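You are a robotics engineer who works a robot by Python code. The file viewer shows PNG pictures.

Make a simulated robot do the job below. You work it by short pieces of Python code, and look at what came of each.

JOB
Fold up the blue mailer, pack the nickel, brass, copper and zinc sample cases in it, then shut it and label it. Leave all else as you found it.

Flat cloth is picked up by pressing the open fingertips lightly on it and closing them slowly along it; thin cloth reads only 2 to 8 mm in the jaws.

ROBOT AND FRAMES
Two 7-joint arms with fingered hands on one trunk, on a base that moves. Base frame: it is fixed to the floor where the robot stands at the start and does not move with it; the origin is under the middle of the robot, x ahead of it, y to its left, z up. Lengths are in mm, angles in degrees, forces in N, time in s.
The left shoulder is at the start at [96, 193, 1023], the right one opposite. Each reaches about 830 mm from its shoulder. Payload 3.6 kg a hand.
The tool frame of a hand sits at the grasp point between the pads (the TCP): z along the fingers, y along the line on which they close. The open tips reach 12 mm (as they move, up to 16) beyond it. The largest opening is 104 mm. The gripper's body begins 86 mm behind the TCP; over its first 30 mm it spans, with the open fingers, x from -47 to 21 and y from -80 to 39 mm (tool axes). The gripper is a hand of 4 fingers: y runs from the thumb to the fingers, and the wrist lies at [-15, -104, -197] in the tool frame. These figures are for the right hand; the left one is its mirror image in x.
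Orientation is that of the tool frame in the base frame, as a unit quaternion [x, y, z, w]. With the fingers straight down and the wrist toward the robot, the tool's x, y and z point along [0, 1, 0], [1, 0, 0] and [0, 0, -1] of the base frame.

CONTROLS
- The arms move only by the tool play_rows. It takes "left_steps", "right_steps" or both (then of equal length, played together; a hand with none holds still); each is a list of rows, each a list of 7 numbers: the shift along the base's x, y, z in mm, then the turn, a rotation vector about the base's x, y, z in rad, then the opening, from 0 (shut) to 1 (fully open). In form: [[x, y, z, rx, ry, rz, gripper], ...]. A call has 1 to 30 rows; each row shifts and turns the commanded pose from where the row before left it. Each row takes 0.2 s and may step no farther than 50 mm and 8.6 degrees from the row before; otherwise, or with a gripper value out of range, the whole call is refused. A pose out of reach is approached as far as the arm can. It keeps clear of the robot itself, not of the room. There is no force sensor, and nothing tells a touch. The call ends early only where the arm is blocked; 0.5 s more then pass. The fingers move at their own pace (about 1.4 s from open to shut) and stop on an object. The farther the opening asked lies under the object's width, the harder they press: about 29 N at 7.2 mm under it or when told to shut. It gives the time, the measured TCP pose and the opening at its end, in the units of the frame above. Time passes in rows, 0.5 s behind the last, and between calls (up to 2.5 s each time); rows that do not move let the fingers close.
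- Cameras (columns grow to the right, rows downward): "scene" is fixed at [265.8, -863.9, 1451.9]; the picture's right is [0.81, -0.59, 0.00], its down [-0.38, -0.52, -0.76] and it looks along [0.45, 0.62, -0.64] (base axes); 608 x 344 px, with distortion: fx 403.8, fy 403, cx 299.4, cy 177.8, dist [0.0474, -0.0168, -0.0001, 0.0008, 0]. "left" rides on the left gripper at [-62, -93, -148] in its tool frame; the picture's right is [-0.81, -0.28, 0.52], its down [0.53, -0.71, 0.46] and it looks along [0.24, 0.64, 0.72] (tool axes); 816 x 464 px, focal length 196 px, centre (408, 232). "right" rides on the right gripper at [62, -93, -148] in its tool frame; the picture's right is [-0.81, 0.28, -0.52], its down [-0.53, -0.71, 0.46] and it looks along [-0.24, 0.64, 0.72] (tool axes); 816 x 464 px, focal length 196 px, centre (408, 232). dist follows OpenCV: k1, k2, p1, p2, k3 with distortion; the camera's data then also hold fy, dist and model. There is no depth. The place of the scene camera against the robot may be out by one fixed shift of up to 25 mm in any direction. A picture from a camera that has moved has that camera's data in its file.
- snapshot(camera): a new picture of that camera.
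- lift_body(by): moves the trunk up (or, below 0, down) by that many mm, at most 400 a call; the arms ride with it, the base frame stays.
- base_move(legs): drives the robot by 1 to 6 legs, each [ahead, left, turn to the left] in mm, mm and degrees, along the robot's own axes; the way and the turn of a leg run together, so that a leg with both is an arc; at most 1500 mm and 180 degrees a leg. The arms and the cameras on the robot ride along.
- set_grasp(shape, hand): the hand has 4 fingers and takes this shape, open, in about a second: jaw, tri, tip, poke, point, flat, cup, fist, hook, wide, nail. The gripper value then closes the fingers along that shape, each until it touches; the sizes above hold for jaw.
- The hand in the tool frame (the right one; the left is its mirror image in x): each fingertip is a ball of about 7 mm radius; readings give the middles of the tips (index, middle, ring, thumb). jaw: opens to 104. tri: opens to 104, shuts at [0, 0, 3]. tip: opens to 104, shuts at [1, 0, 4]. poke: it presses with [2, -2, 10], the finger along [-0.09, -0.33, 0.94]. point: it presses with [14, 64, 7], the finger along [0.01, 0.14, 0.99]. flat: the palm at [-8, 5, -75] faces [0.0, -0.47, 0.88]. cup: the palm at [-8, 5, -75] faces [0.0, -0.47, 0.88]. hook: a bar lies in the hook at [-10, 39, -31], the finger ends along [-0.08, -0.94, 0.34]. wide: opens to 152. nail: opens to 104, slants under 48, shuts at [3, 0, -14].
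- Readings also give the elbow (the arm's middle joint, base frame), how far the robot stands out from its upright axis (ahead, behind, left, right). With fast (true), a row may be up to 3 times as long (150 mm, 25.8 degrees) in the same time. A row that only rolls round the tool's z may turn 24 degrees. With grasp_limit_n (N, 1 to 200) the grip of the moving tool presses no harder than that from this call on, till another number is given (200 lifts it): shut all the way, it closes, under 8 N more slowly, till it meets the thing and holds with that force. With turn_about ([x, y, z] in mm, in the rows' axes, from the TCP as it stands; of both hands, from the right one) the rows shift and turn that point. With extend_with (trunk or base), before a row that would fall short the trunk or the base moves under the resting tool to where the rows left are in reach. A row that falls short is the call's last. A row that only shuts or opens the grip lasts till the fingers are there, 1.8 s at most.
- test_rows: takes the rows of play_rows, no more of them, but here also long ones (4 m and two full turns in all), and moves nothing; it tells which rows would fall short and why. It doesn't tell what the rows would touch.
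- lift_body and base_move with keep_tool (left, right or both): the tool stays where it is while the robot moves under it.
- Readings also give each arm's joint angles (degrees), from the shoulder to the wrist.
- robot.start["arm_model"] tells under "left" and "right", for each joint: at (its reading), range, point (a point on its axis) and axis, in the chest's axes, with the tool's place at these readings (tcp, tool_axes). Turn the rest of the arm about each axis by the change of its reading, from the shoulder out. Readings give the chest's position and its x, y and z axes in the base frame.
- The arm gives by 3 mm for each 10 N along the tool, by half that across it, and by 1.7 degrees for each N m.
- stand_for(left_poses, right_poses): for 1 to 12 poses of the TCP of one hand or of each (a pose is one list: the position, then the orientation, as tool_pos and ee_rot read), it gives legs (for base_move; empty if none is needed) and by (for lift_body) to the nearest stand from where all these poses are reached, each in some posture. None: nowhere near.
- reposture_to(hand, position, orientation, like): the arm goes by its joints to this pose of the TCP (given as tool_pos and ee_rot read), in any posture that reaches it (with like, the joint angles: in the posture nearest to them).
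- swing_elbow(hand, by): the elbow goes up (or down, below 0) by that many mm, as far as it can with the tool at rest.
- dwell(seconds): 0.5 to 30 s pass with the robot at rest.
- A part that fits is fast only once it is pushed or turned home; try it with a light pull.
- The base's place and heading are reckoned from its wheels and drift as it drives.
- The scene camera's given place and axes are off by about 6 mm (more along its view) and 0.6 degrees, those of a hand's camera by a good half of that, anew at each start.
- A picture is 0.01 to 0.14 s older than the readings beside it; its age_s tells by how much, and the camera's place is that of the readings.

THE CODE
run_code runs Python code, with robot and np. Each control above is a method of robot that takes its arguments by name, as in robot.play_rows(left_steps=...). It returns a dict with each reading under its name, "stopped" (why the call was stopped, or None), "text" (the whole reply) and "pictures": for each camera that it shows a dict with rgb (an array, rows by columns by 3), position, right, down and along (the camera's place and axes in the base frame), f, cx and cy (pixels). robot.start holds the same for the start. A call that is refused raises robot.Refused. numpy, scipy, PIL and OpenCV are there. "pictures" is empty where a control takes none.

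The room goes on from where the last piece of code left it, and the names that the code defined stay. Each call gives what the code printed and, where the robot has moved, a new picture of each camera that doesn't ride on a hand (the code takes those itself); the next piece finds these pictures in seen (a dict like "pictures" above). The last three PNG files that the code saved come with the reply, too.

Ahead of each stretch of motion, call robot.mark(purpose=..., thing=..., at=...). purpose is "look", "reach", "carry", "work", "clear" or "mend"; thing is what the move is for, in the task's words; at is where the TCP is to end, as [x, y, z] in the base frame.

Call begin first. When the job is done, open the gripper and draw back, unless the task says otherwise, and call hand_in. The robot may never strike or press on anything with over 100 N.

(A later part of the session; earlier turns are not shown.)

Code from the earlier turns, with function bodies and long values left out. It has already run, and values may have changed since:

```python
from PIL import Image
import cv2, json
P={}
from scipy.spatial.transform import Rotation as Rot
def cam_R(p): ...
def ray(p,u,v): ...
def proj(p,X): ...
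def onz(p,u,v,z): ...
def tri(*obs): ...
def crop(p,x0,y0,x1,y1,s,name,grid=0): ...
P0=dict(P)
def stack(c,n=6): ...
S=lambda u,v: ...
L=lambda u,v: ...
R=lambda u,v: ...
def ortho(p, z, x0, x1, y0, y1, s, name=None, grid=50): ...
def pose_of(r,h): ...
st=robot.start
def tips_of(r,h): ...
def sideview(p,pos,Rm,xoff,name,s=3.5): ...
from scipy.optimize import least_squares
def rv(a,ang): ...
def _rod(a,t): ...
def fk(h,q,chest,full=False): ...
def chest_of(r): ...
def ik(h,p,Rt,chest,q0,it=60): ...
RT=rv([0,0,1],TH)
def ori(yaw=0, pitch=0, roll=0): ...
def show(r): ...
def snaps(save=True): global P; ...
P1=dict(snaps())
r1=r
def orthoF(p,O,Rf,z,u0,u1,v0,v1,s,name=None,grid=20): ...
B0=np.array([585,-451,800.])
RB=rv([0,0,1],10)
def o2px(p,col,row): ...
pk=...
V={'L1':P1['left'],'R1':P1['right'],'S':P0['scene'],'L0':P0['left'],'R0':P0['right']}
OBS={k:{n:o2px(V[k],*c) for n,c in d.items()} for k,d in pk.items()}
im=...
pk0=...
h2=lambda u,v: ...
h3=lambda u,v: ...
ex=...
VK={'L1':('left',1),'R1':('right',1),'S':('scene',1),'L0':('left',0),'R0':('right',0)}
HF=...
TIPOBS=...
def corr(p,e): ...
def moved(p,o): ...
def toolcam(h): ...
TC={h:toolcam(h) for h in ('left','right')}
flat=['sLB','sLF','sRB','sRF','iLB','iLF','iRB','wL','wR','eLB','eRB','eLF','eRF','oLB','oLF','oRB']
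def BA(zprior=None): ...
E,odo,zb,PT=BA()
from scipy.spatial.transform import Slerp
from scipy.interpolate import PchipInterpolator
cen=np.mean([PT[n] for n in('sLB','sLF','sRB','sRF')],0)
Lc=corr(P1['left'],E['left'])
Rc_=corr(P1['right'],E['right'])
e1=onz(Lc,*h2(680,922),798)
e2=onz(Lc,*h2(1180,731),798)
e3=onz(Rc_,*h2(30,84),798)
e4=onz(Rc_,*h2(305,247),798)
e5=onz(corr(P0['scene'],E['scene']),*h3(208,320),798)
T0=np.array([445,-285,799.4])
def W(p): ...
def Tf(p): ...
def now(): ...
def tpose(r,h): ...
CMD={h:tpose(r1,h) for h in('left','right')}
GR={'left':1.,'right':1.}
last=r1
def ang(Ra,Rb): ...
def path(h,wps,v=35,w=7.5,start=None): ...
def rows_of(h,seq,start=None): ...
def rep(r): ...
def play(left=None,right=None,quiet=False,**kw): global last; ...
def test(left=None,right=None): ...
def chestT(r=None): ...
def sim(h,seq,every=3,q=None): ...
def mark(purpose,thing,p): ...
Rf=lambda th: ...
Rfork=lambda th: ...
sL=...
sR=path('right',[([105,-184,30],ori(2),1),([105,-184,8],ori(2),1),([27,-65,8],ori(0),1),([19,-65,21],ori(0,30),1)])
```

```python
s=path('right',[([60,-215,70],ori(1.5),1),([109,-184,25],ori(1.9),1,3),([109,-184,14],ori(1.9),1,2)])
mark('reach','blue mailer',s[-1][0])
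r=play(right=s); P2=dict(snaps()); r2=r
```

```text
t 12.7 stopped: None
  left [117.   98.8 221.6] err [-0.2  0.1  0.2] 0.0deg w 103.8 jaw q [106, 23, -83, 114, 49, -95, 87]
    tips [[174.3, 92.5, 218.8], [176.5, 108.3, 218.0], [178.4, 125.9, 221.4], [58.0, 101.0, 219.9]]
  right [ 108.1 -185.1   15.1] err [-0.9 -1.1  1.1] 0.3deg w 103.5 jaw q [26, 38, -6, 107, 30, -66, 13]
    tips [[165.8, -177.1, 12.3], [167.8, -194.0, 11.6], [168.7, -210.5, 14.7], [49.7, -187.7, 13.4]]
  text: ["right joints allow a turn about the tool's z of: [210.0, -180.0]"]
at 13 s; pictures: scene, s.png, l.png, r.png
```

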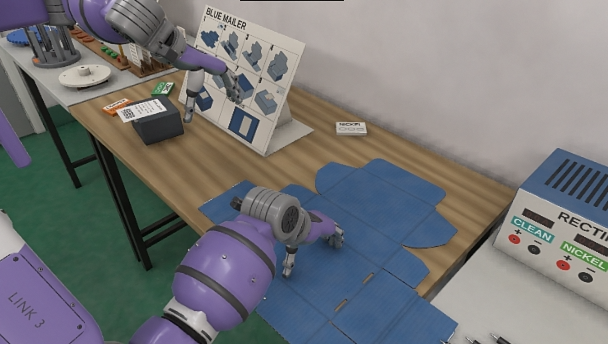

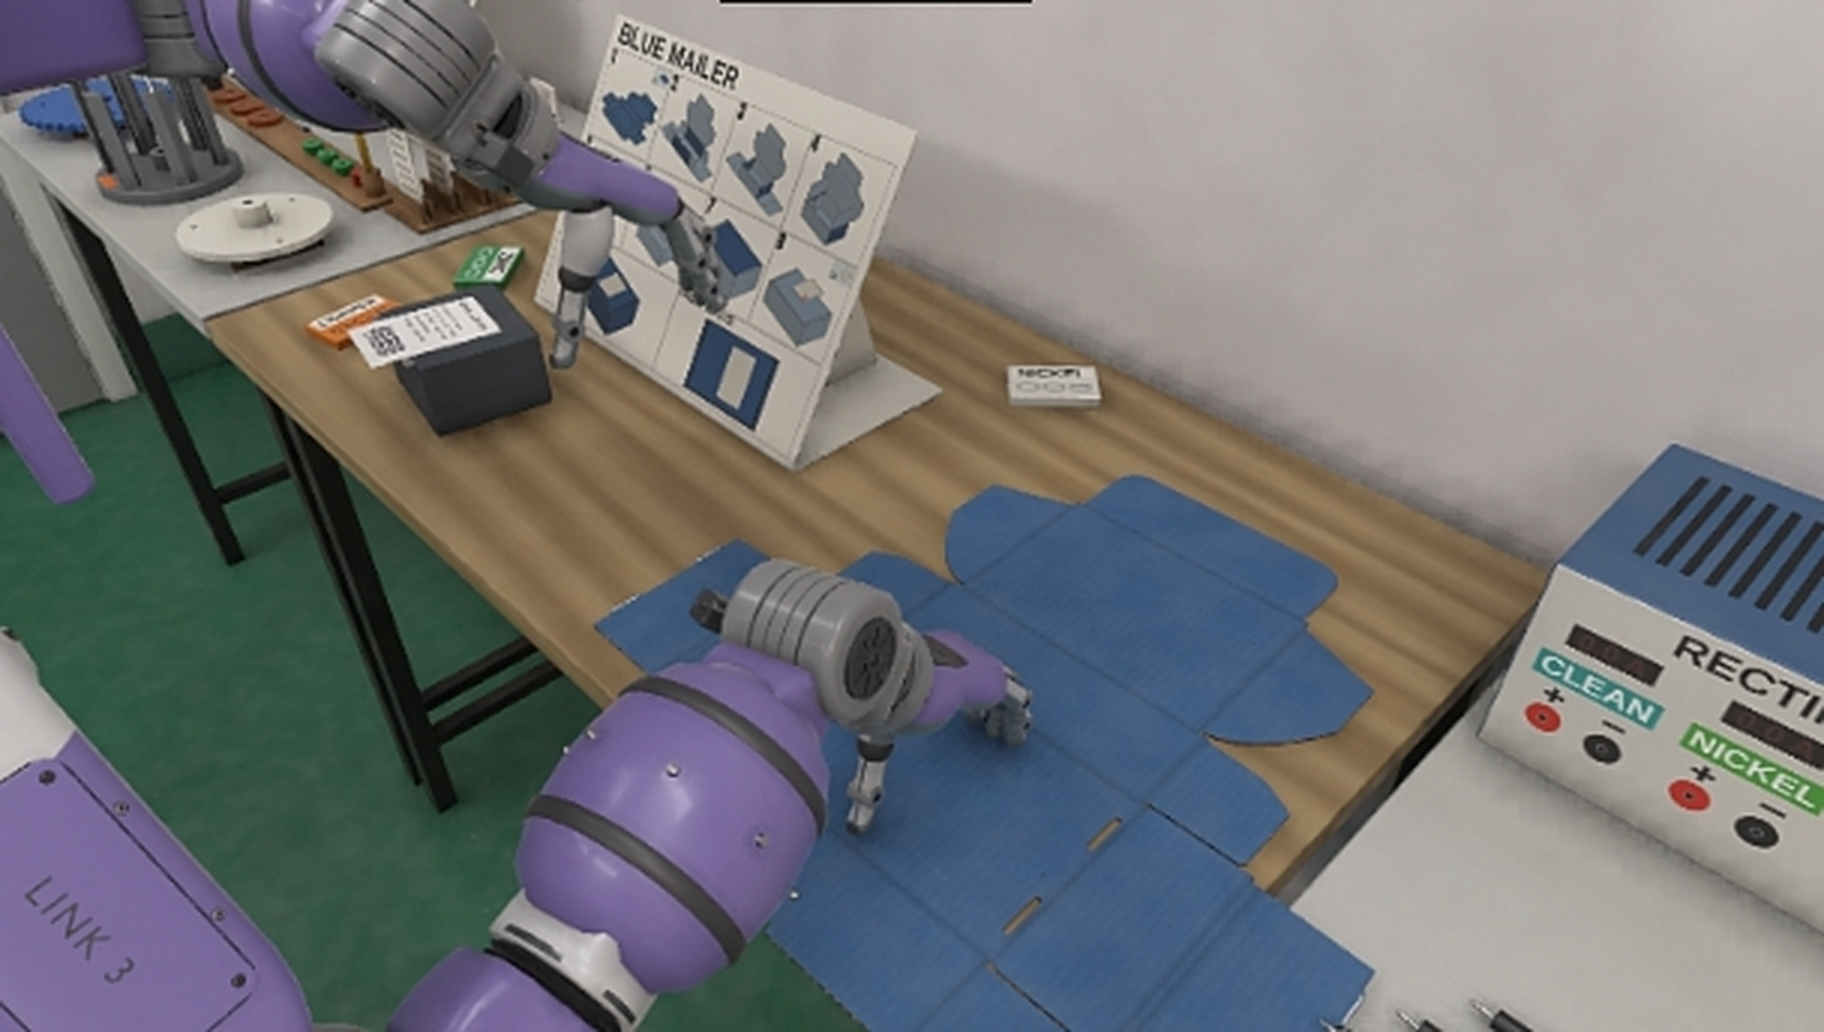

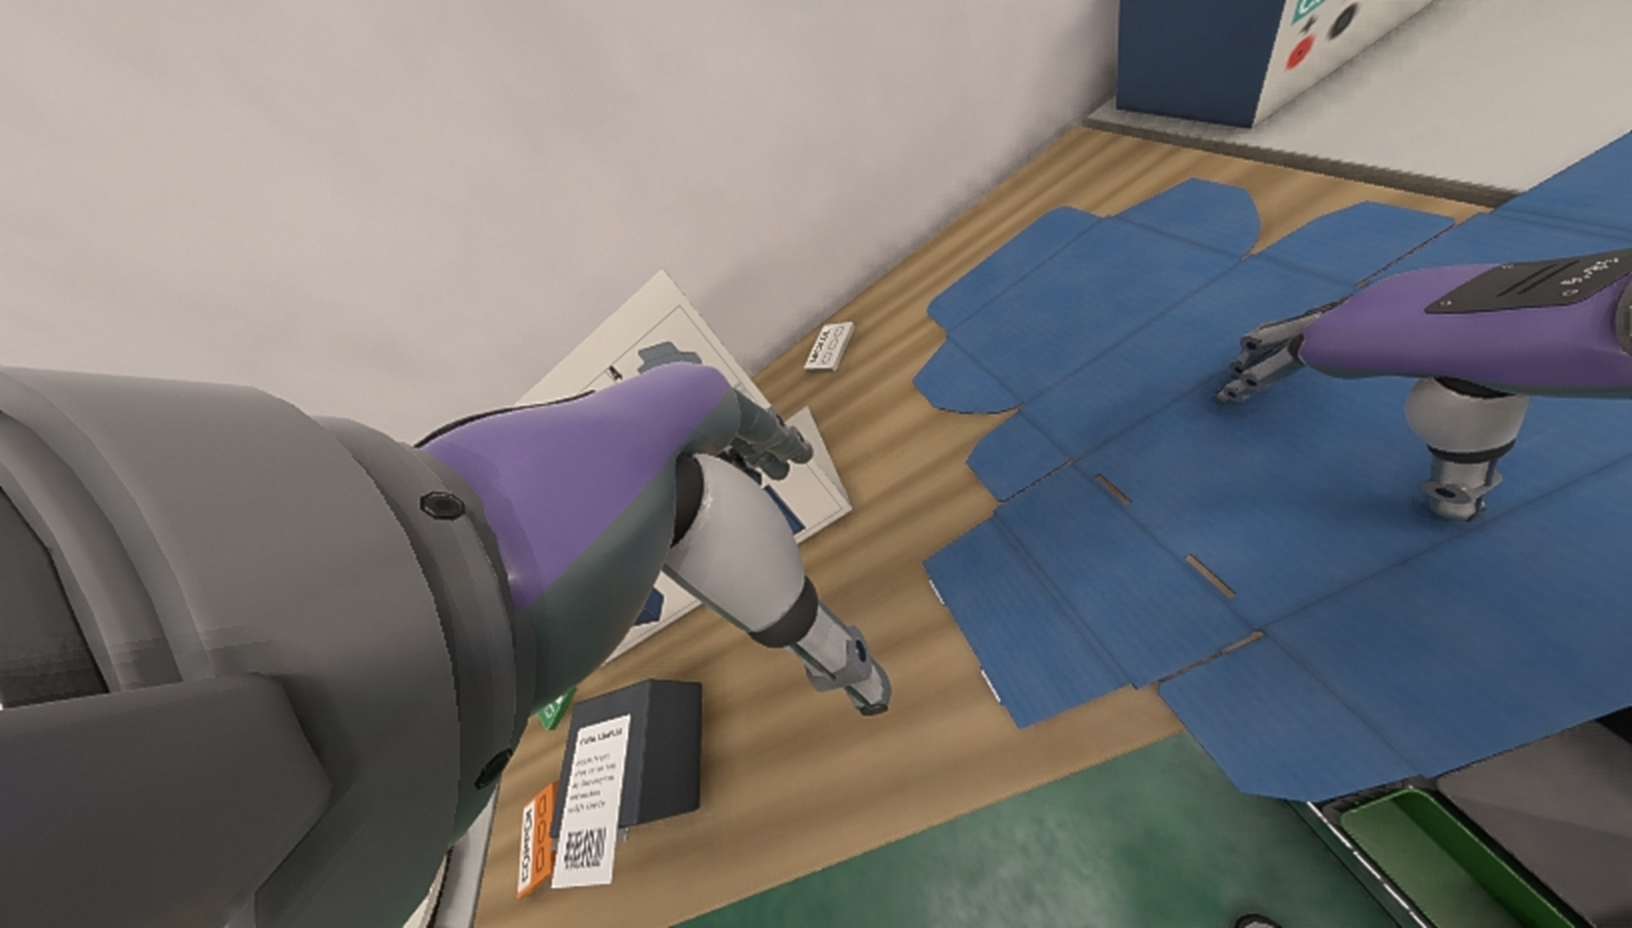

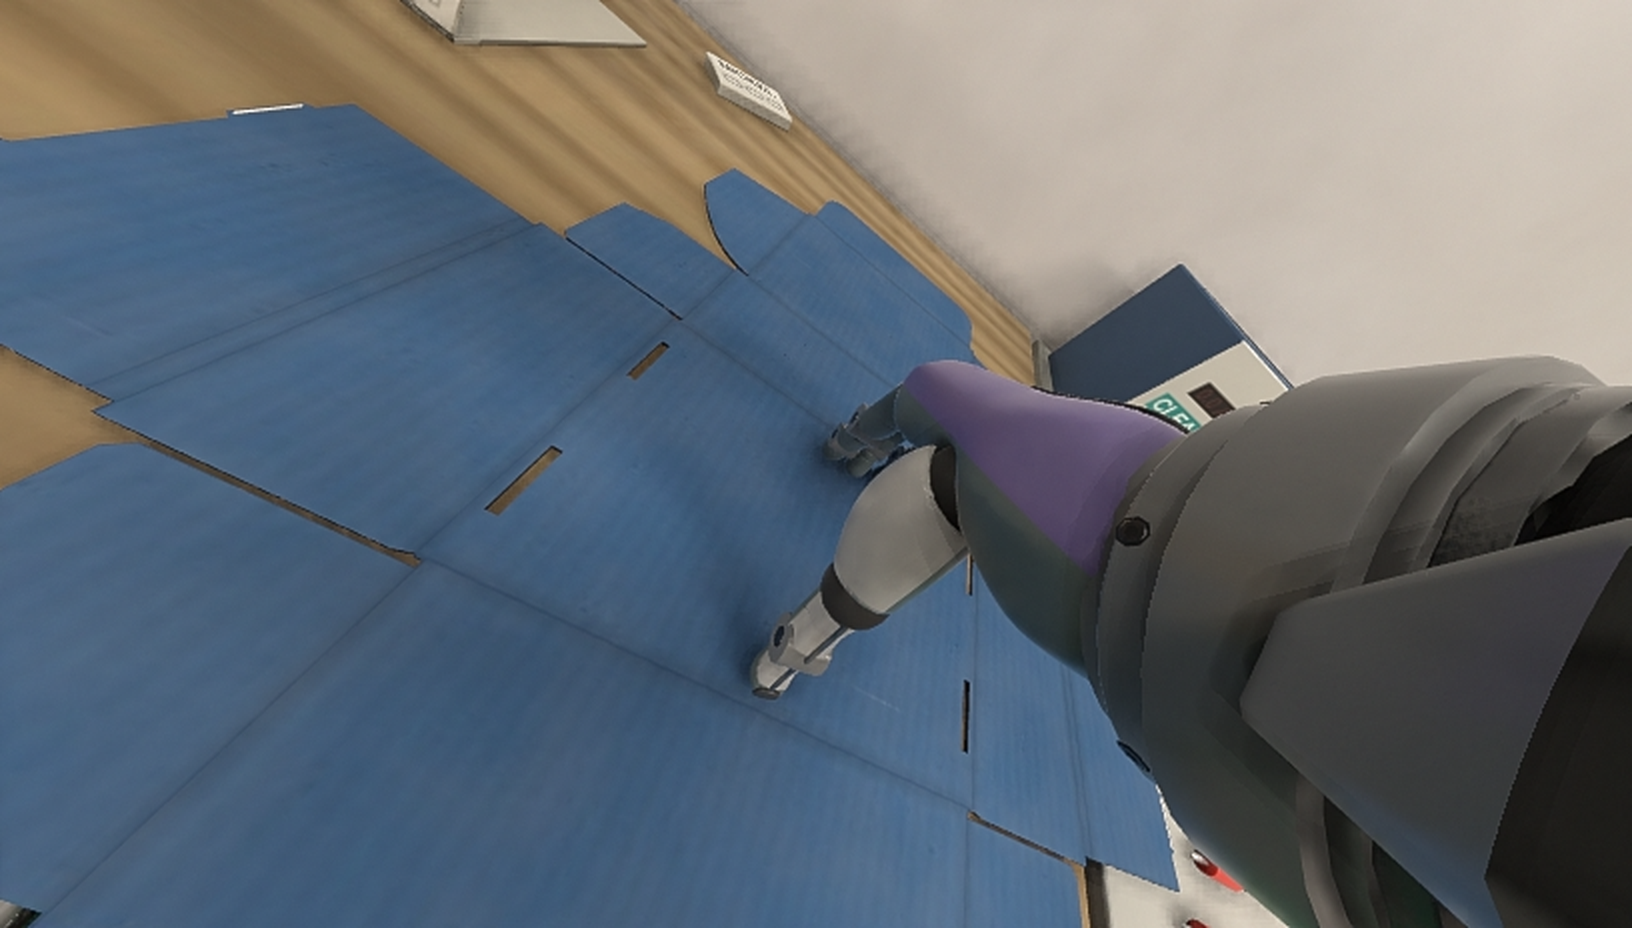

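```python
V['R2']=P2['right']; VK['R2']=('right',1)
OBS['R2']={n:h2(*c) for n,c in dict(sLB=(648,360),sLF=(523.5,480),sRF=(965.5,716),iLB=(356,104),oLB=(541,222),oLF=(93,411),eLB=(625,203),wL=(734,168),cardB=(453,42),foot=(647,46),rTF=(1243,342),rTB=(1182,263)).items()}
E,odo,zb,PT=BA()
cen=np.mean([PT[n] for n in('sLB','sLF','sRB','sRF')],0); print(Tf(cen), last['chest position'],last['chest axes'][0])
```

```text
rms 0.9690171576120592 
E [[-0.75 -1.36  6.51  0.26  0.21 -0.1 ]
 [-0.08 -2.21 -2.14 -0.02 -0.06 -0.16]
 [-6.78  8.04 16.89  0.51  0.02 -0.39]] 
sd [[0.65 0.71 1.65 0.13 0.13 0.12]
 [0.61 0.82 1.72 0.12 0.11 0.11]
 [2.96 3.09 2.4  0.19 0.17 0.12]] odo [-0.62  3.31  0.02] z 802.3 1.9
[ 115.09311676 -183.39502234    2.974495  ] [103.8, -212.4, 1228.0] [0.9117, 0.1192, -0.3932]
at 13 s; pictures: none, as the robot has not moved
```

```python
s=path('right',[([109,-184,9],None,1,2)])
mark('work','blue mailer',s[-1][0])
r=play(right=s); print(r['right_fingertips'])
```

```text
t 13.5 stopped: None
  left [116.8  98.6 222.8] err [-0.4 -0.1  1.4] 0.0deg w 103.8 jaw q [106, 23, -83, 114, 49, -95, 87]
    tips [[174.0, 92.2, 220.0], [176.3, 108.0, 219.2], [178.2, 125.6, 222.6], [57.8, 100.8, 221.1]]
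  right [ 109.4 -184.6   13.2] err [ 0.4 -0.6  4.2] 1.1deg w 103.1 jaw q [25, 37, -6, 107, 30, -65, 13]
    tips [[167.2, -176.7, 11.3], [169.1, -193.6, 10.7], [169.9, -210.1, 13.9], [51.0, -187.1, 10.5]]
  text: ["right joints allow a turn about the tool's z of: [210.0, -180.0]"]
[[5.8, 58.0, 2.9], [-11.2, 59.3, 3.6], [-27.7, 59.6, 0.5], [-0.4, -58.5, 1.6]]
at 13 s; pictures: scene
```

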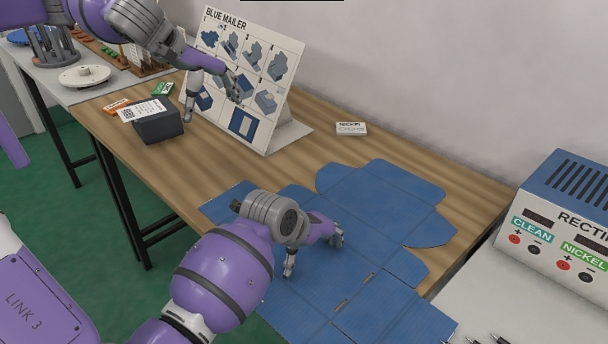

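```python
sR=path('right',[([103,-175,9],ori(1.8),1,2),([37,-74,9],ori(.1),1,8),([31,-65,9],ori(0),1,2)])
sL=path('left',[([200,155,135],Rfork(35),.55)],w=8.4)
print(len(sR),len(sL))
mark('carry','blue mailer',sR[-1][0])
r=play(right=sR,left=sL); P3=dict(snaps()); r3=r
```

```text
12 13
t 16.5 stopped: None
  left [200.8 154.5 137.7] err [ 0.8 -0.5  2.7] 0.3deg w 53.7 jaw q [64, 40, -52, 85, 100, -41, 84]
    tips [[224.9, 150.7, 112.9], [211.8, 150.9, 102.8], [199.2, 154.0, 93.4], [181.3, 151.9, 165.1]]
  right [ 33.4 -67.5  13.6] err [ 2.4 -2.5  4.6] 1.2deg w 98.6 jaw q [15, 26, -15, 127, 7, -76, 26]
    tips [[91.5, -61.8, 11.9], [92.5, -79.2, 11.4], [93.0, -95.2, 14.4], [-25.0, -67.8, 10.8]]
  text: ["left joints allow a turn about the tool's z of: [110.0, -70.0]", "right joints allow a turn about the tool's z of: [110.0, -240.0]"]
at 16 s; pictures: scene, s.png, l.png, r.png
```

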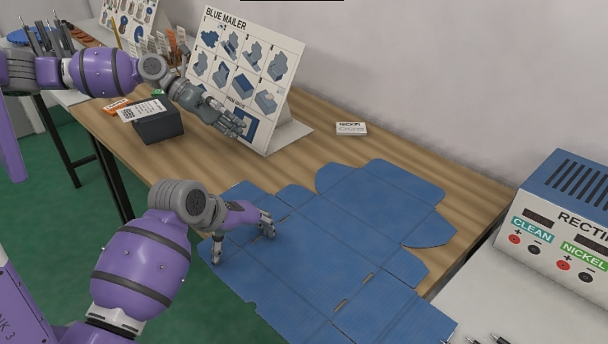

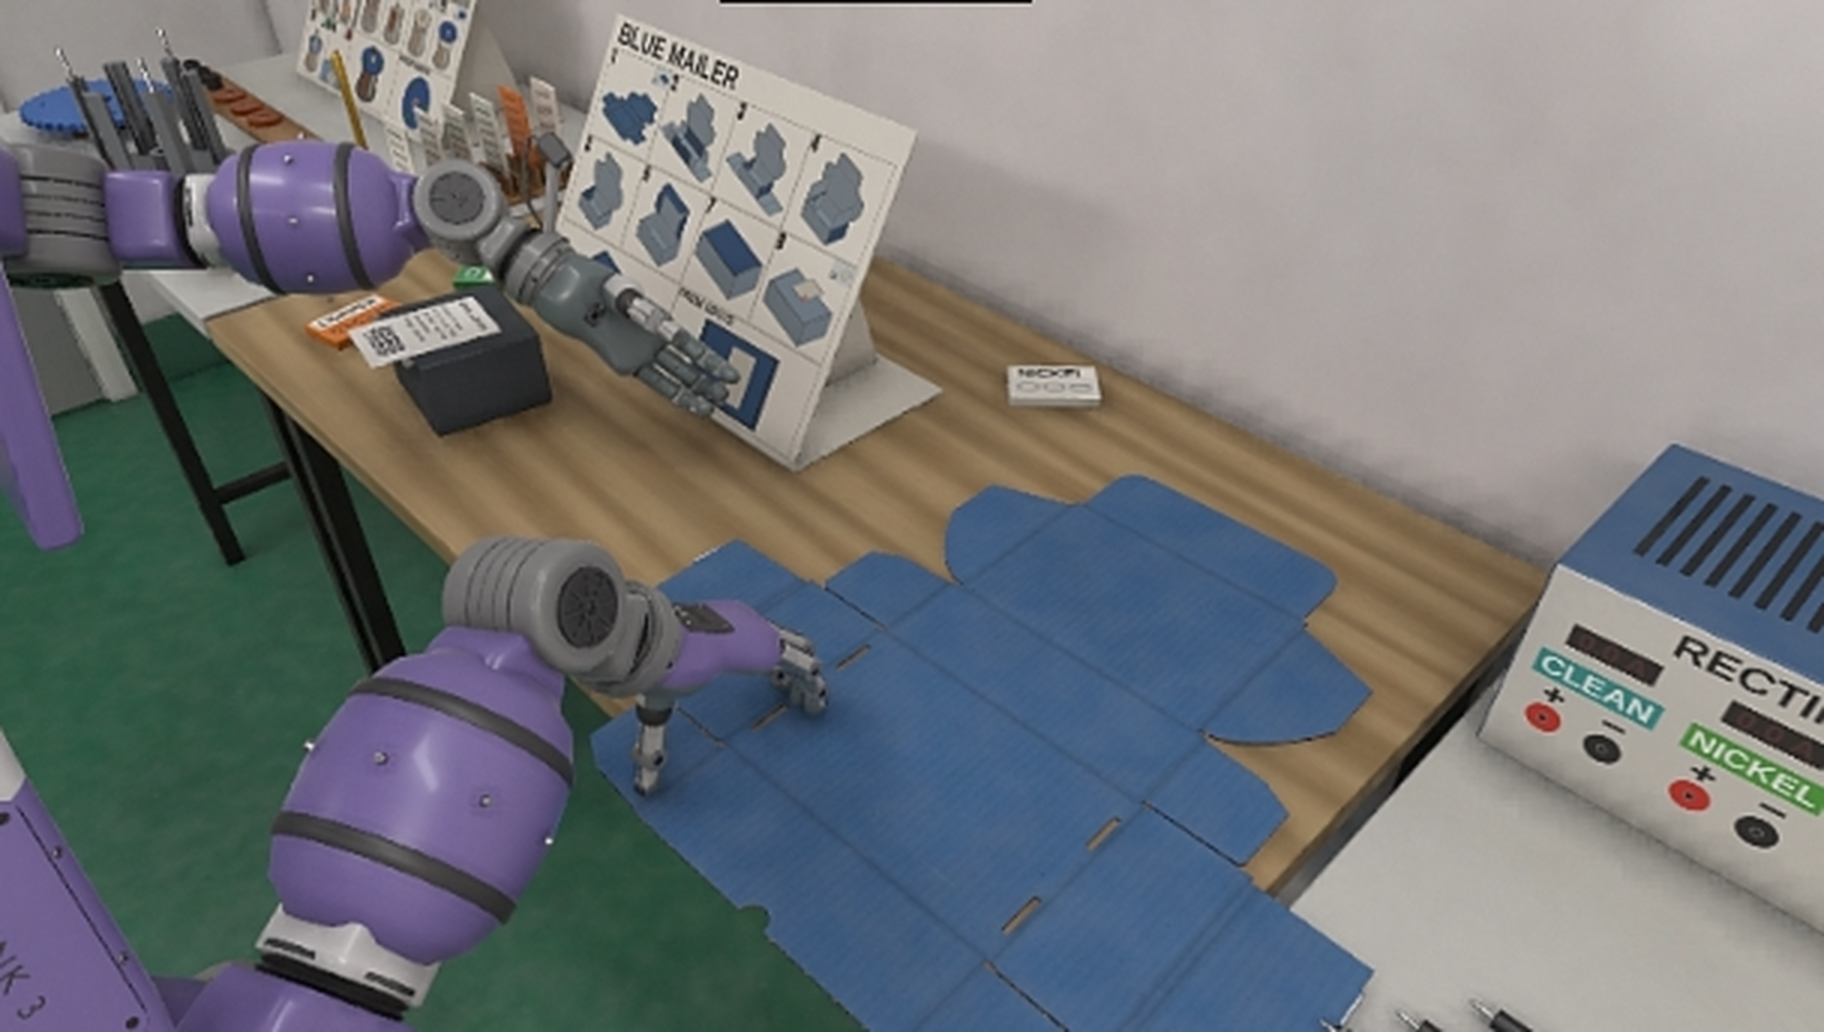

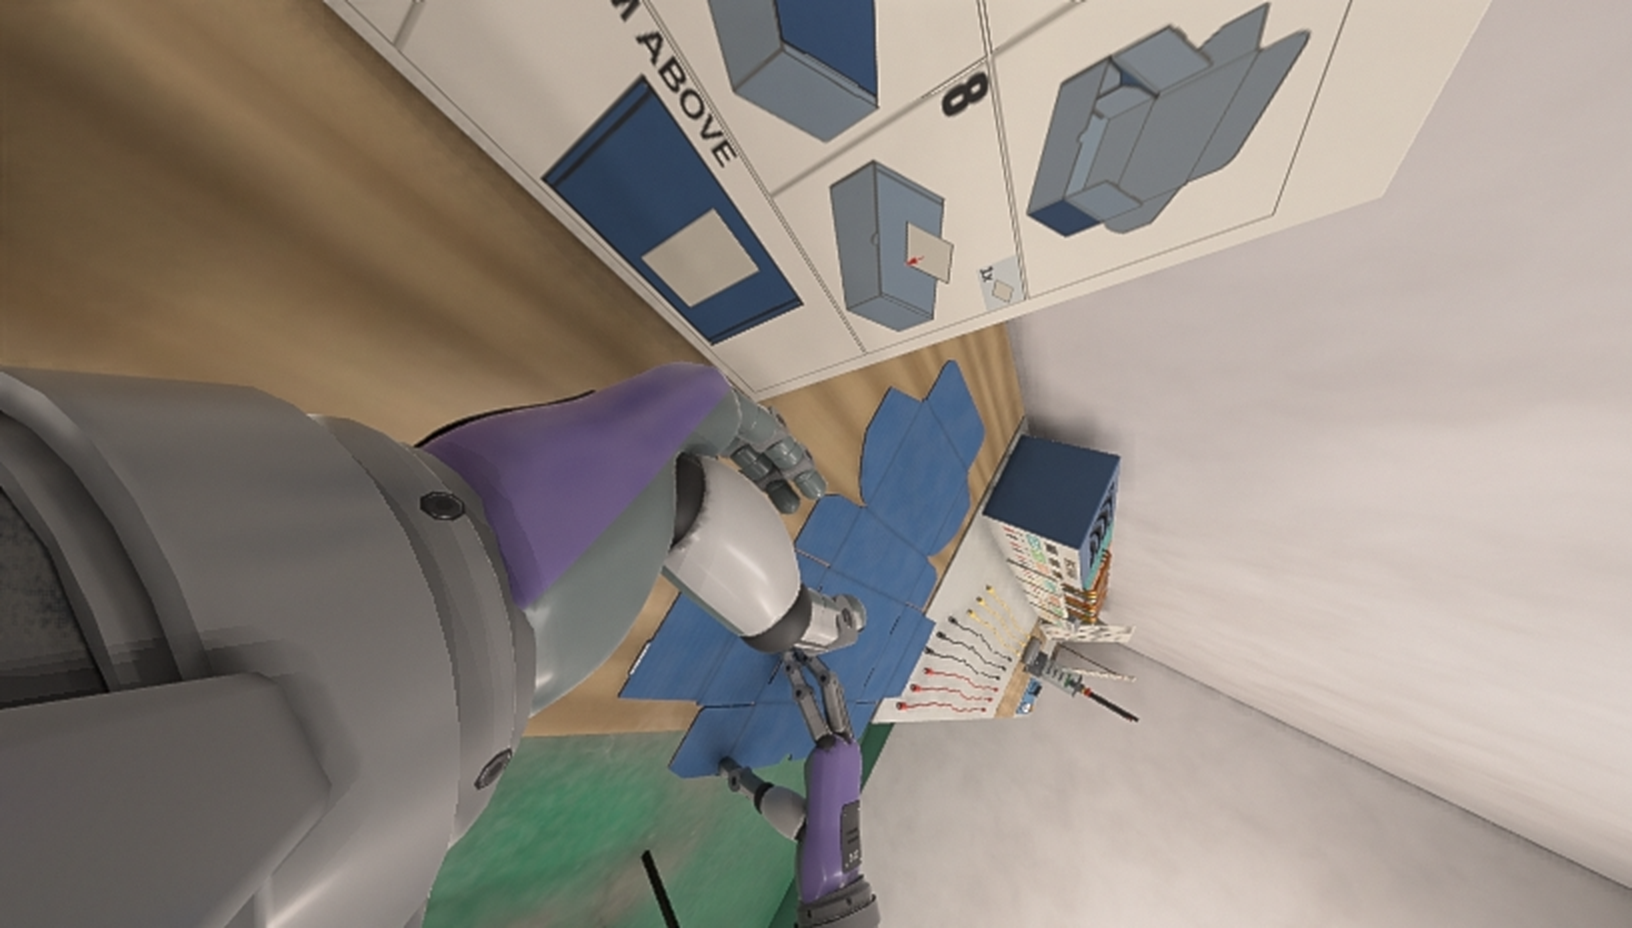

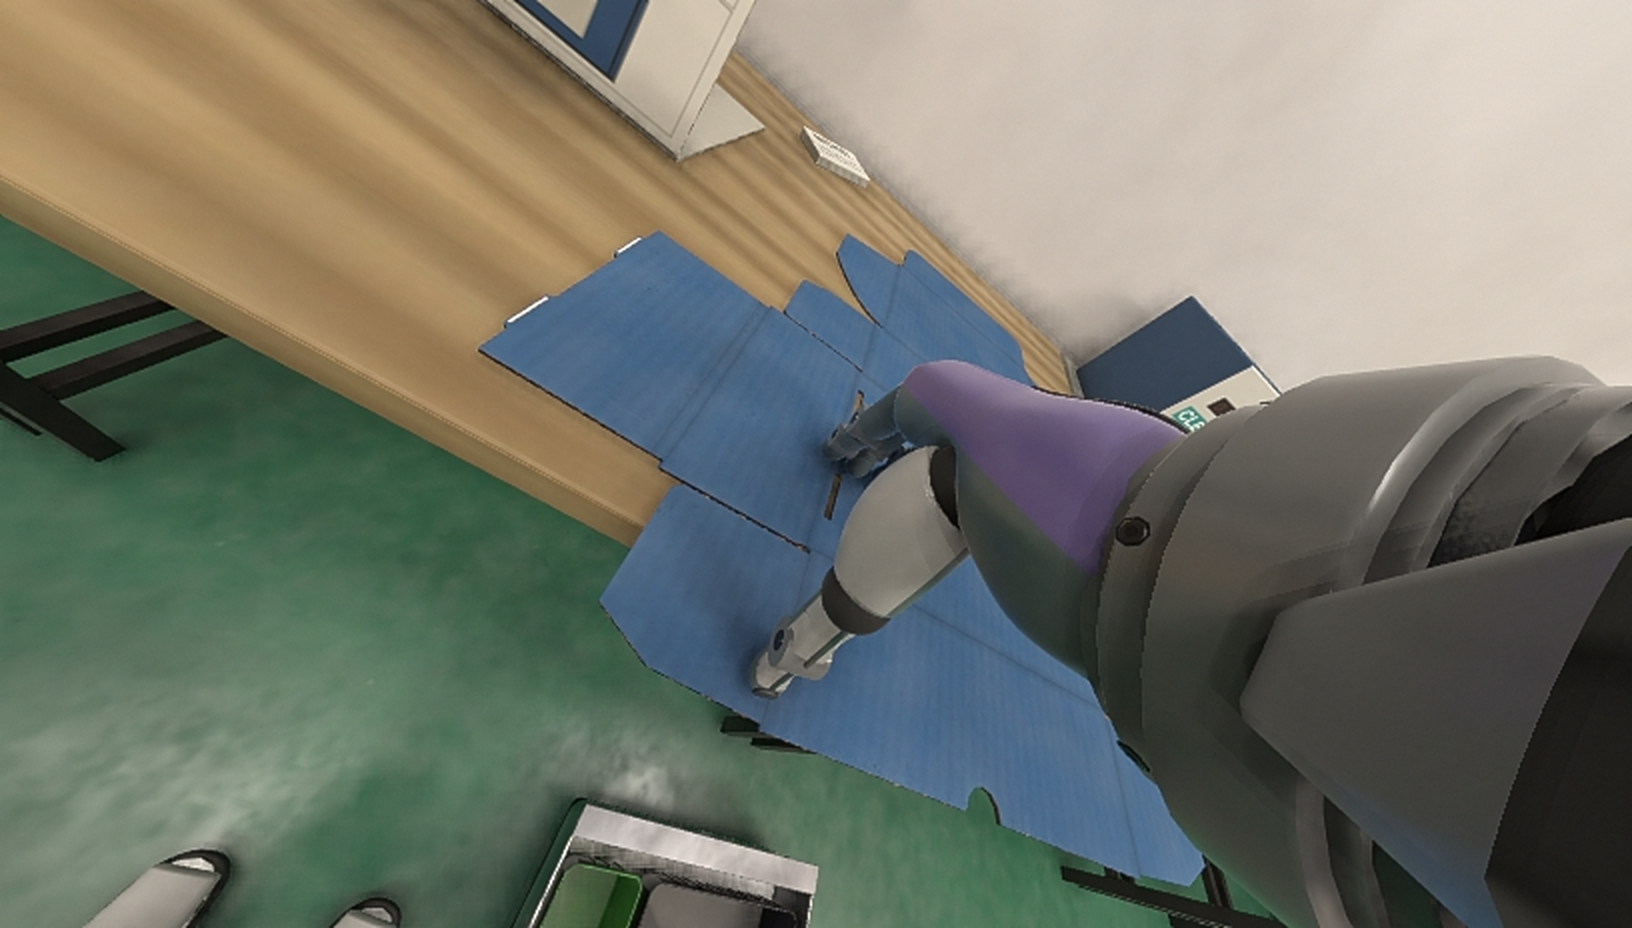

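```python
def cam(p,c): 
    q=corr(p,E[c]); q['position']=Tf(q['position'])
    for k in('right','down','along'): q[k]=RT.T@q[k]
    return q
ZT=0.6; TK=1.8   # table top, board thickness
# mailer model: panels as polygons in their own frames
D,BW,H=77.2,118.3,77.3
def panels(bx,a):
    """bx=(U,V,yaw,tilt); a: fold angles. gives dict name -> polygon (table frame) and frames"""
    Rb=rv([0,0,1],bx[2]); O=np.array([bx[0],bx[1],ZT+TK/2])
    if len(bx)>3 and bx[3]:
        piv=np.array([EDGE,0,ZT]); Rt=rv([0,1,0],-bx[3]); O=piv+Rt@(O-piv); Rb=Rt@Rb
    out={};fr={}
    def child(par,org,d,n):
        Op,Rp=fr[par]; d=np.array(d,float); fr[n]=(Op+Rp@np.array(org,float),Rp@rv(np.cross(d,[0,0,1]),a.get(n,0)))
    def poly(n,pts): Op,Rp=fr[n]; out[n]=Op+np.c_[np.array(pts,float),np.zeros(len(pts))]@Rp.T
    fr['base']=(O,Rb); poly('base',[(-D,-BW),(-D,BW),(D,BW),(D,-BW)])
    for n,su in(('F',-1),('B',1)):
        child('base',[su*D,0,0],[su,0,0],n); poly(n,[(0,-115.5),(0,115.5),(su*H,115.5),(su*H,-115.5)])
        for m,sv in(('L',1),('R',-1)):
            child(n,[0,sv*115.5,0],[0,sv,0],'e'+n+m); poly('e'+n+m,[(su*3,0),(su*3,sv*68),(su*7,sv*73),(su*59,sv*73),(su*71,sv*47),(su*74.5,0)])
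    for m,sv in(('L',1),('R',-1)):
        child('base',[0,sv*BW,0],[0,sv,0],'o'+m); poly('o'+m,[(-77.5,0),(-77.5,sv*78.3),(77.5,sv*78.3),(77.5,0)])
        child('o'+m,[0,sv*78.3,0],[0,sv,0],'s'+m); poly('s'+m,[(-74,0),(-74,sv*6),(74,sv*6),(74,0)])
        child('s'+m,[0,sv*6,0],[0,sv,0],'i'+m); poly('i'+m,[(-74,0),(-70.7,sv*75.6),(70.7,sv*75.6),(74,0)])
    child('B',[H,0,0],[1,0,0],'lid'); poly('lid',[(0,-107.5),(0,107.5),(149.5,107.5),(149.5,-107.5)])
    child('lid',[149.5,0,0],[1,0,0],'tuck'); poly('tuck',[(0,-102),(0,102),(50,102),(64,97),(69,83),(69,-83),(64,-97),(50,-102)])
    for m,sv in(('L',1),('R',-1)):
        child('lid',[0,sv*107.5,0],[0,sv,0],'w'+m); poly('w'+m,[(2,0),(6,sv*18),(19,sv*36),(40,sv*53),(64,sv*68),(118,sv*68),(142,0)])
    return out,fr
EDGE=2.
def draw(p,c,bx,a,s=2,box=None,only=None,pts=None):
    q=cam(p,c); im=cv2.resize(p['rgb'],None,fx=s,fy=s,interpolation=cv2.INTER_CUBIC); ov=im.copy()
    if bx is not None:
      for n,pl in panels(bx,a)[0].items():
        if only and n not in only: continue
        for A,B in zip(pl,np.roll(pl,-1,0)):
            X=np.linspace(A,B,12); ok=(X-q['position'])@q['along']>15; uv=(proj(q,X)+.5)*s-.5
            for i in range(11):
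                if ok[i] and ok[i+1] and np.abs(uv[i:i+2]).max()<1e4: cv2.line(ov,tuple((uv[i]*16).astype(int).tolist()),tuple((uv[i+1]*16).astype(int).tolist()),(255,255,0),1,cv2.LINE_AA,4)
    if pts is not None:
        for u,v in (proj(q,pts)+.5)*s-.5: cv2.circle(ov,(int(u),int(v)),3,(255,0,0),-1)
    im=cv2.addWeighted(im,.35,ov,.65,0)
    if box: im=im[box[1]*s:box[3]*s,box[0]*s:box[2]*s]
    return im
def overl(bx,a,PP=None,**k):
    PP=PP or P
    Image.fromarray(draw(PP['scene'],'scene',bx,a,3,**k)).save('s.png')
    Image.fromarray(draw(PP['left'],'left',bx,a,2,**k)).save('l.png')
    Image.fromarray(draw(PP['right'],'right',bx,a,2,**k)).save('r.png')
BX=(115.1,-183.4,1.9); A={}
overl(BX,A)
def wallpose(bx,th,rad=58,v=45,du=0,dz=0):
    Rb=rv([0,0,1],bx[2]); t=np.radians(th)
    return np.array([bx[0],bx[1],ZT+TK/2])+Rb@np.array([-D-rad*np.cos(t)+du,v,rad*np.sin(t)+dz]),ori(bx[2],90-th)
g0=wallpose(BX,35); print(g0[0])
sR=path('right',[([15,-75,35],ori(0,5),.9,2),([-45,-122,40],ori(1,40),.6),(g0[0]+[-47,-1.5,-24],g0[1],.5),(g0[0]+[2,0,-30],g0[1],.5,3)])
sim('right',sR); test(right=sR)
```

```text
[ -11.03423758 -142.55954972   34.76743331]
   right 0 [ 24. -69.  26.] [13, 28, -14, 131, 7, -75, 28] e 0 0 mg 13 el [-339. -209.  142.] wr [-89. -84. 218.]
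   right 3 [-10. -92.  38.] [-9, 31, -8, 137, -7, -48, 36] e 0 0 mg 7 el [-437. -227.  180.] wr [-173. -108.  191.]
   right 6 [ -45. -122.   40.] [-27, 14, 7, 129, -28, -3, 43] e 0 0 mg 15 el [-529. -147.  207.] wr [-251. -141.  124.]
   right 9 [ -58. -144.   11.] [-23, 3, 15, 109, -21, 32, 31] e 0 0 mg 26 el [-517.  -92.  185.] wr [-279. -166.   38.]
   right 12 [  -9. -143.    5.] [-15, 8, 10, 106, -13, 26, 25] e 0 0 mg 31 el [-484. -117.  163.] wr [-230. -165.   32.]
TEST: every row is in reach
right fingertips at the last pose, as now bent (base frame): [[491.0, -416.0, 850.0], [496.0, -433.0, 850.0], [496.0, -449.0, 853.0], [426.0, -434.0, 755.0]]
at 16 s; pictures: scene, s.png, l.png, r.png
```

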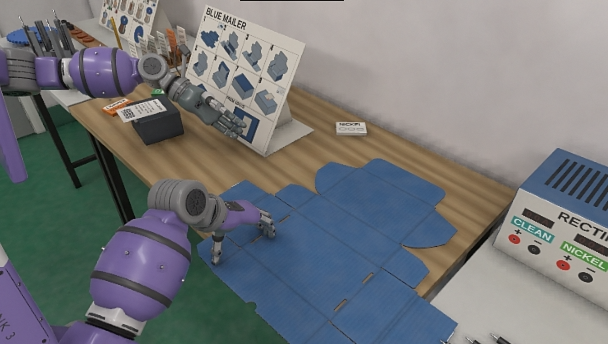

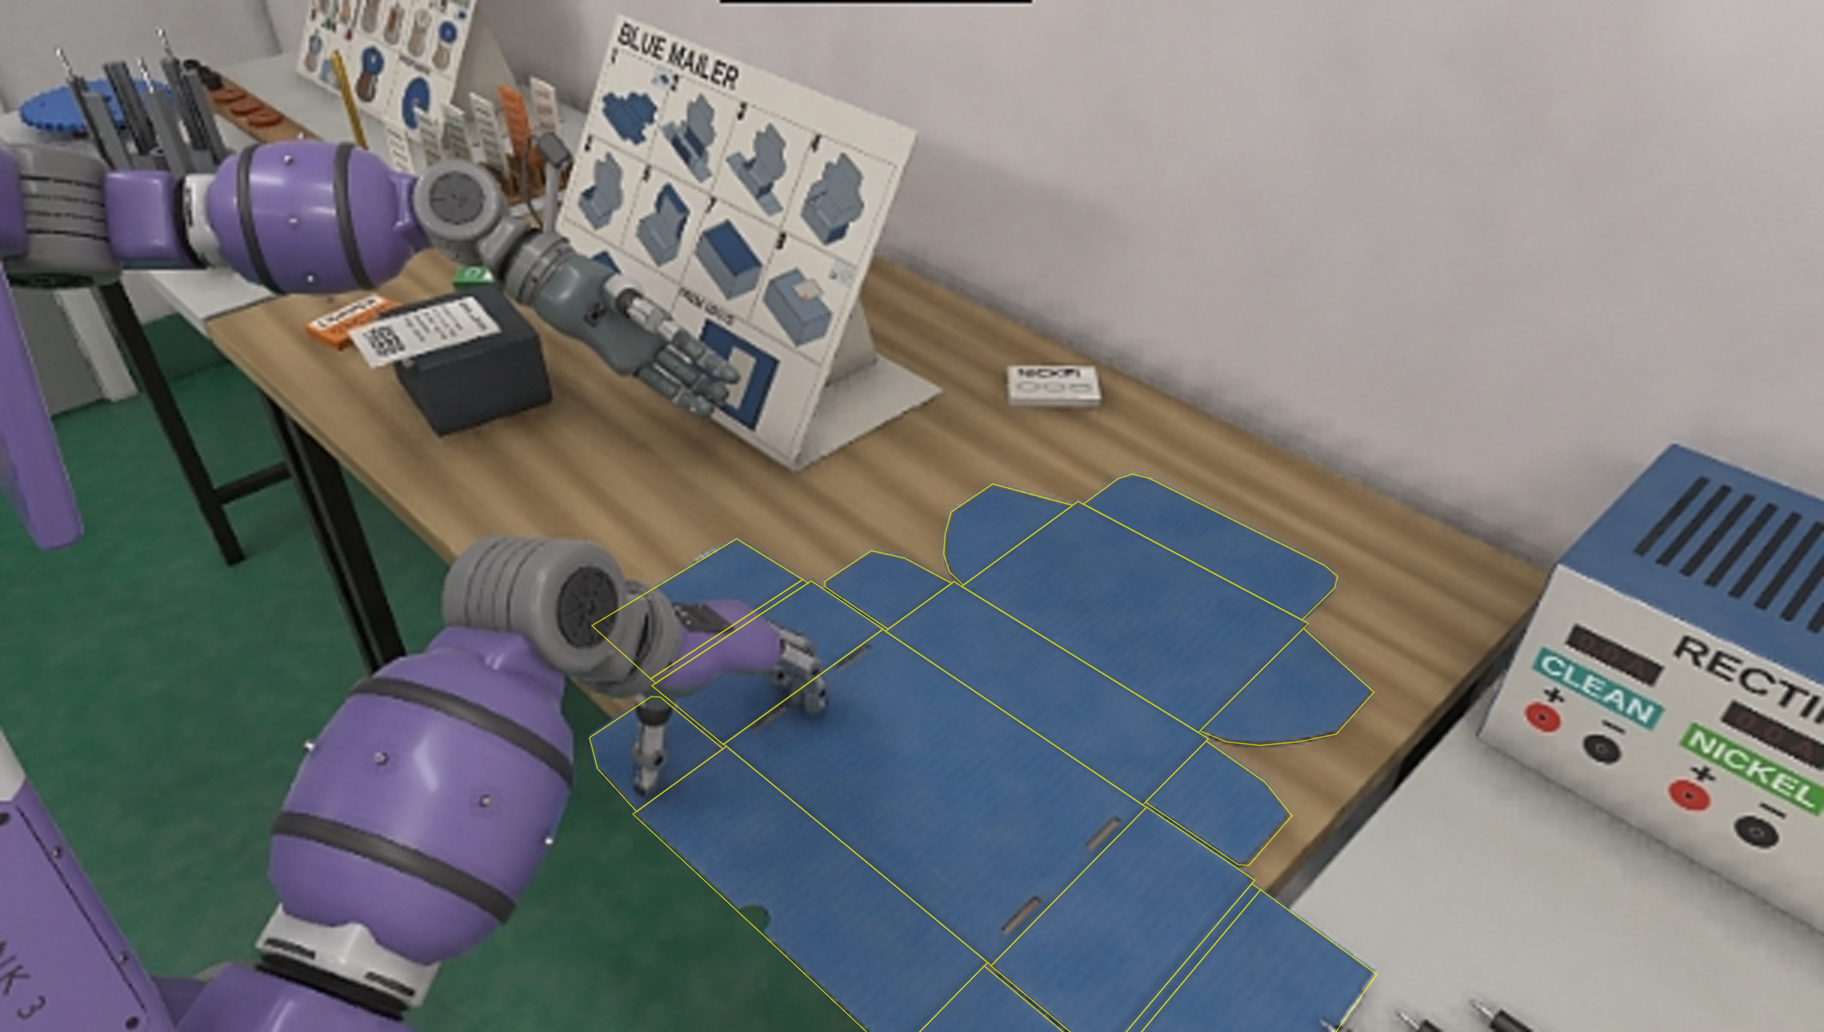

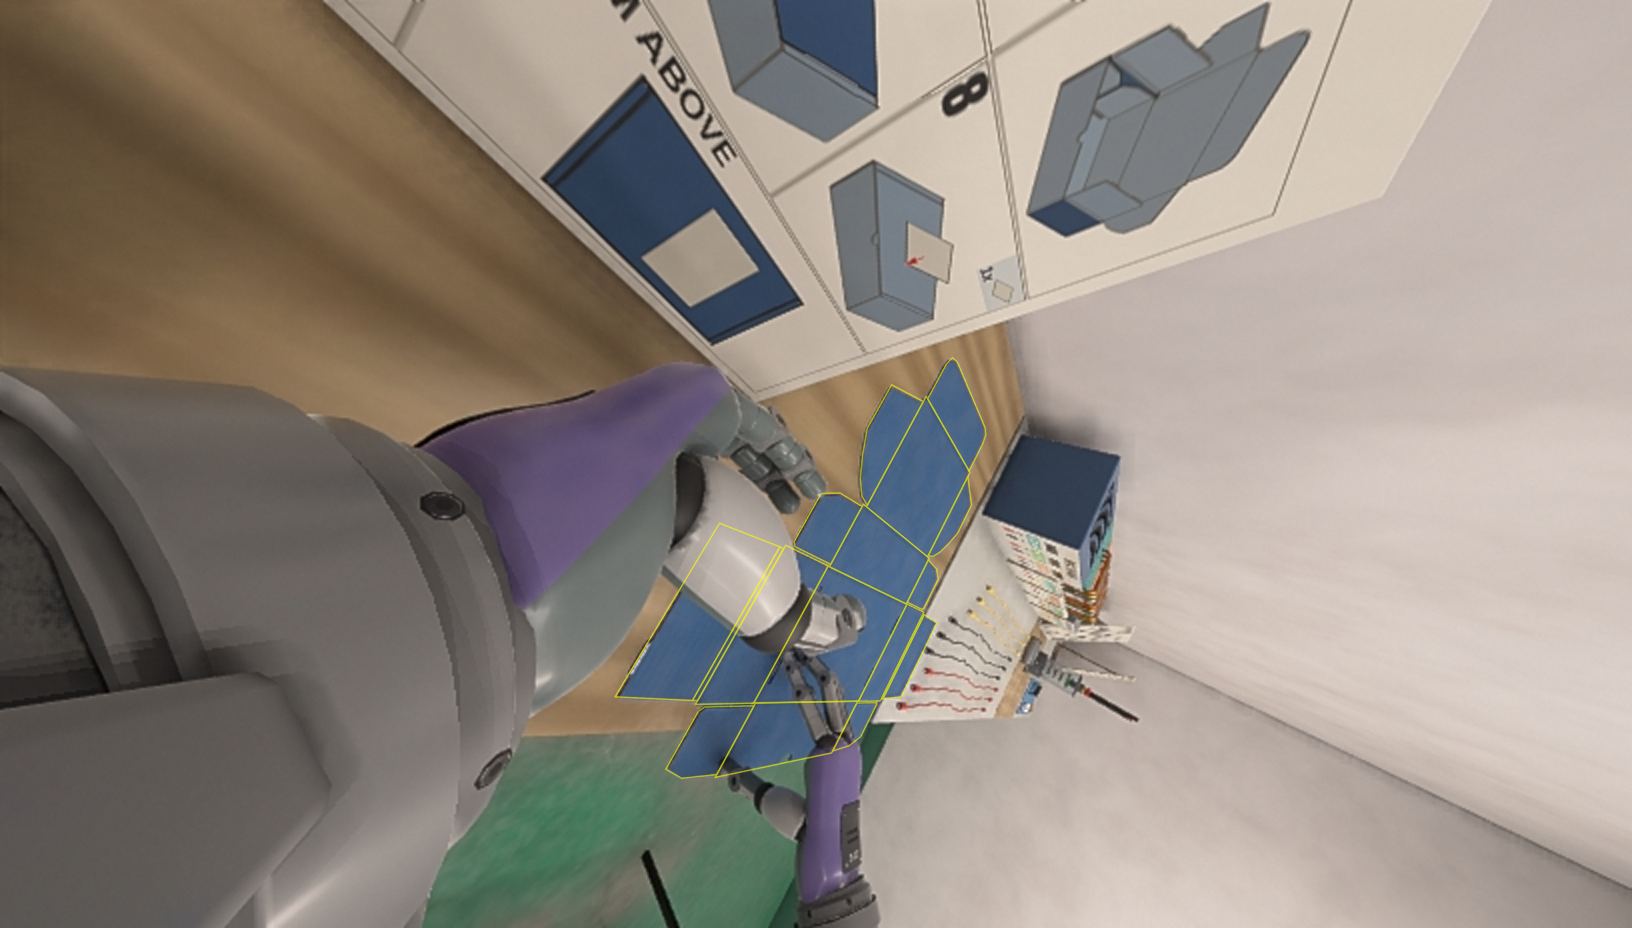

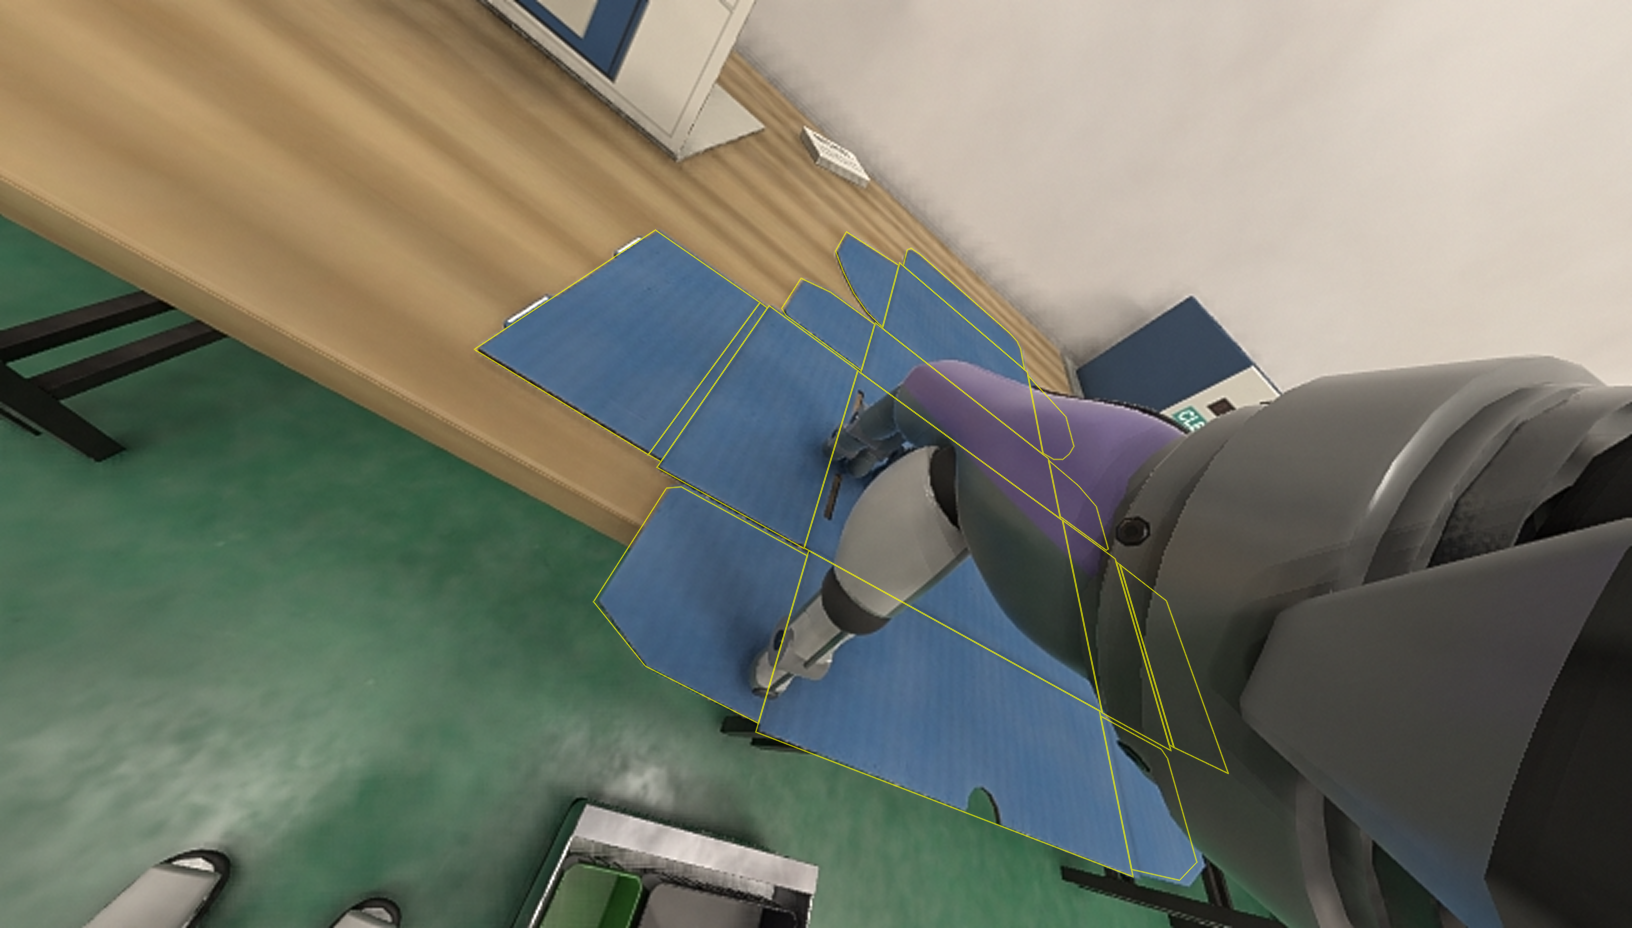

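```python
D,BW,H=76.7,117.5,76.8
g0=wallpose(BX,35)
sR=path('right',[([15,-75,35],ori(0,5),.9,2),([-45,-122,40],ori(1,40),.6),(g0[0]+[-47,-1.5,-24],g0[1],.5),(g0[0]+[2,0,-30],g0[1],.5,3),(g0[0]+[0,0,-10],g0[1],.15,2),(g0[0],g0[1],0,2),(None,None,0,1)])
mark('reach','blue mailer front wall',g0[0])
r=play(right=sR); snaps(False); A={'F':35}; overl(BX,A); print(r['right_fingertips'])
```

```text
t 20.6 stopped: None
  left [200.6 153.8 136.2] err [ 0.6 -1.2  1.2] 0.2deg w 56.4 jaw q [64, 40, -52, 85, 99, -41, 85]
    tips [[226.6, 149.8, 110.7], [212.5, 150.7, 100.6], [198.9, 153.6, 91.9], [179.9, 150.7, 165.5]]
  right [ -11.2 -142.8   35.8] err [-0.7 -0.3  1. ] 0.4deg w 15.8 jaw q [-18, 8, 12, 113, -18, 21, 31]
    tips [[-4.8, -136.4, 38.3], [-4.5, -153.5, 38.5], [-5.7, -169.7, 38.9], [-26.3, -143.2, 10.6]]
  text: ["right joints allow a turn about the tool's z of: [10.0, -100.0]"]
[[6.2, 5.9, 4.0], [-10.9, 5.9, 3.6], [-27.0, 5.3, 1.9], [0.1, -29.3, 2.2]]
at 21 s; pictures: scene, s.png, l.png, r.png
```

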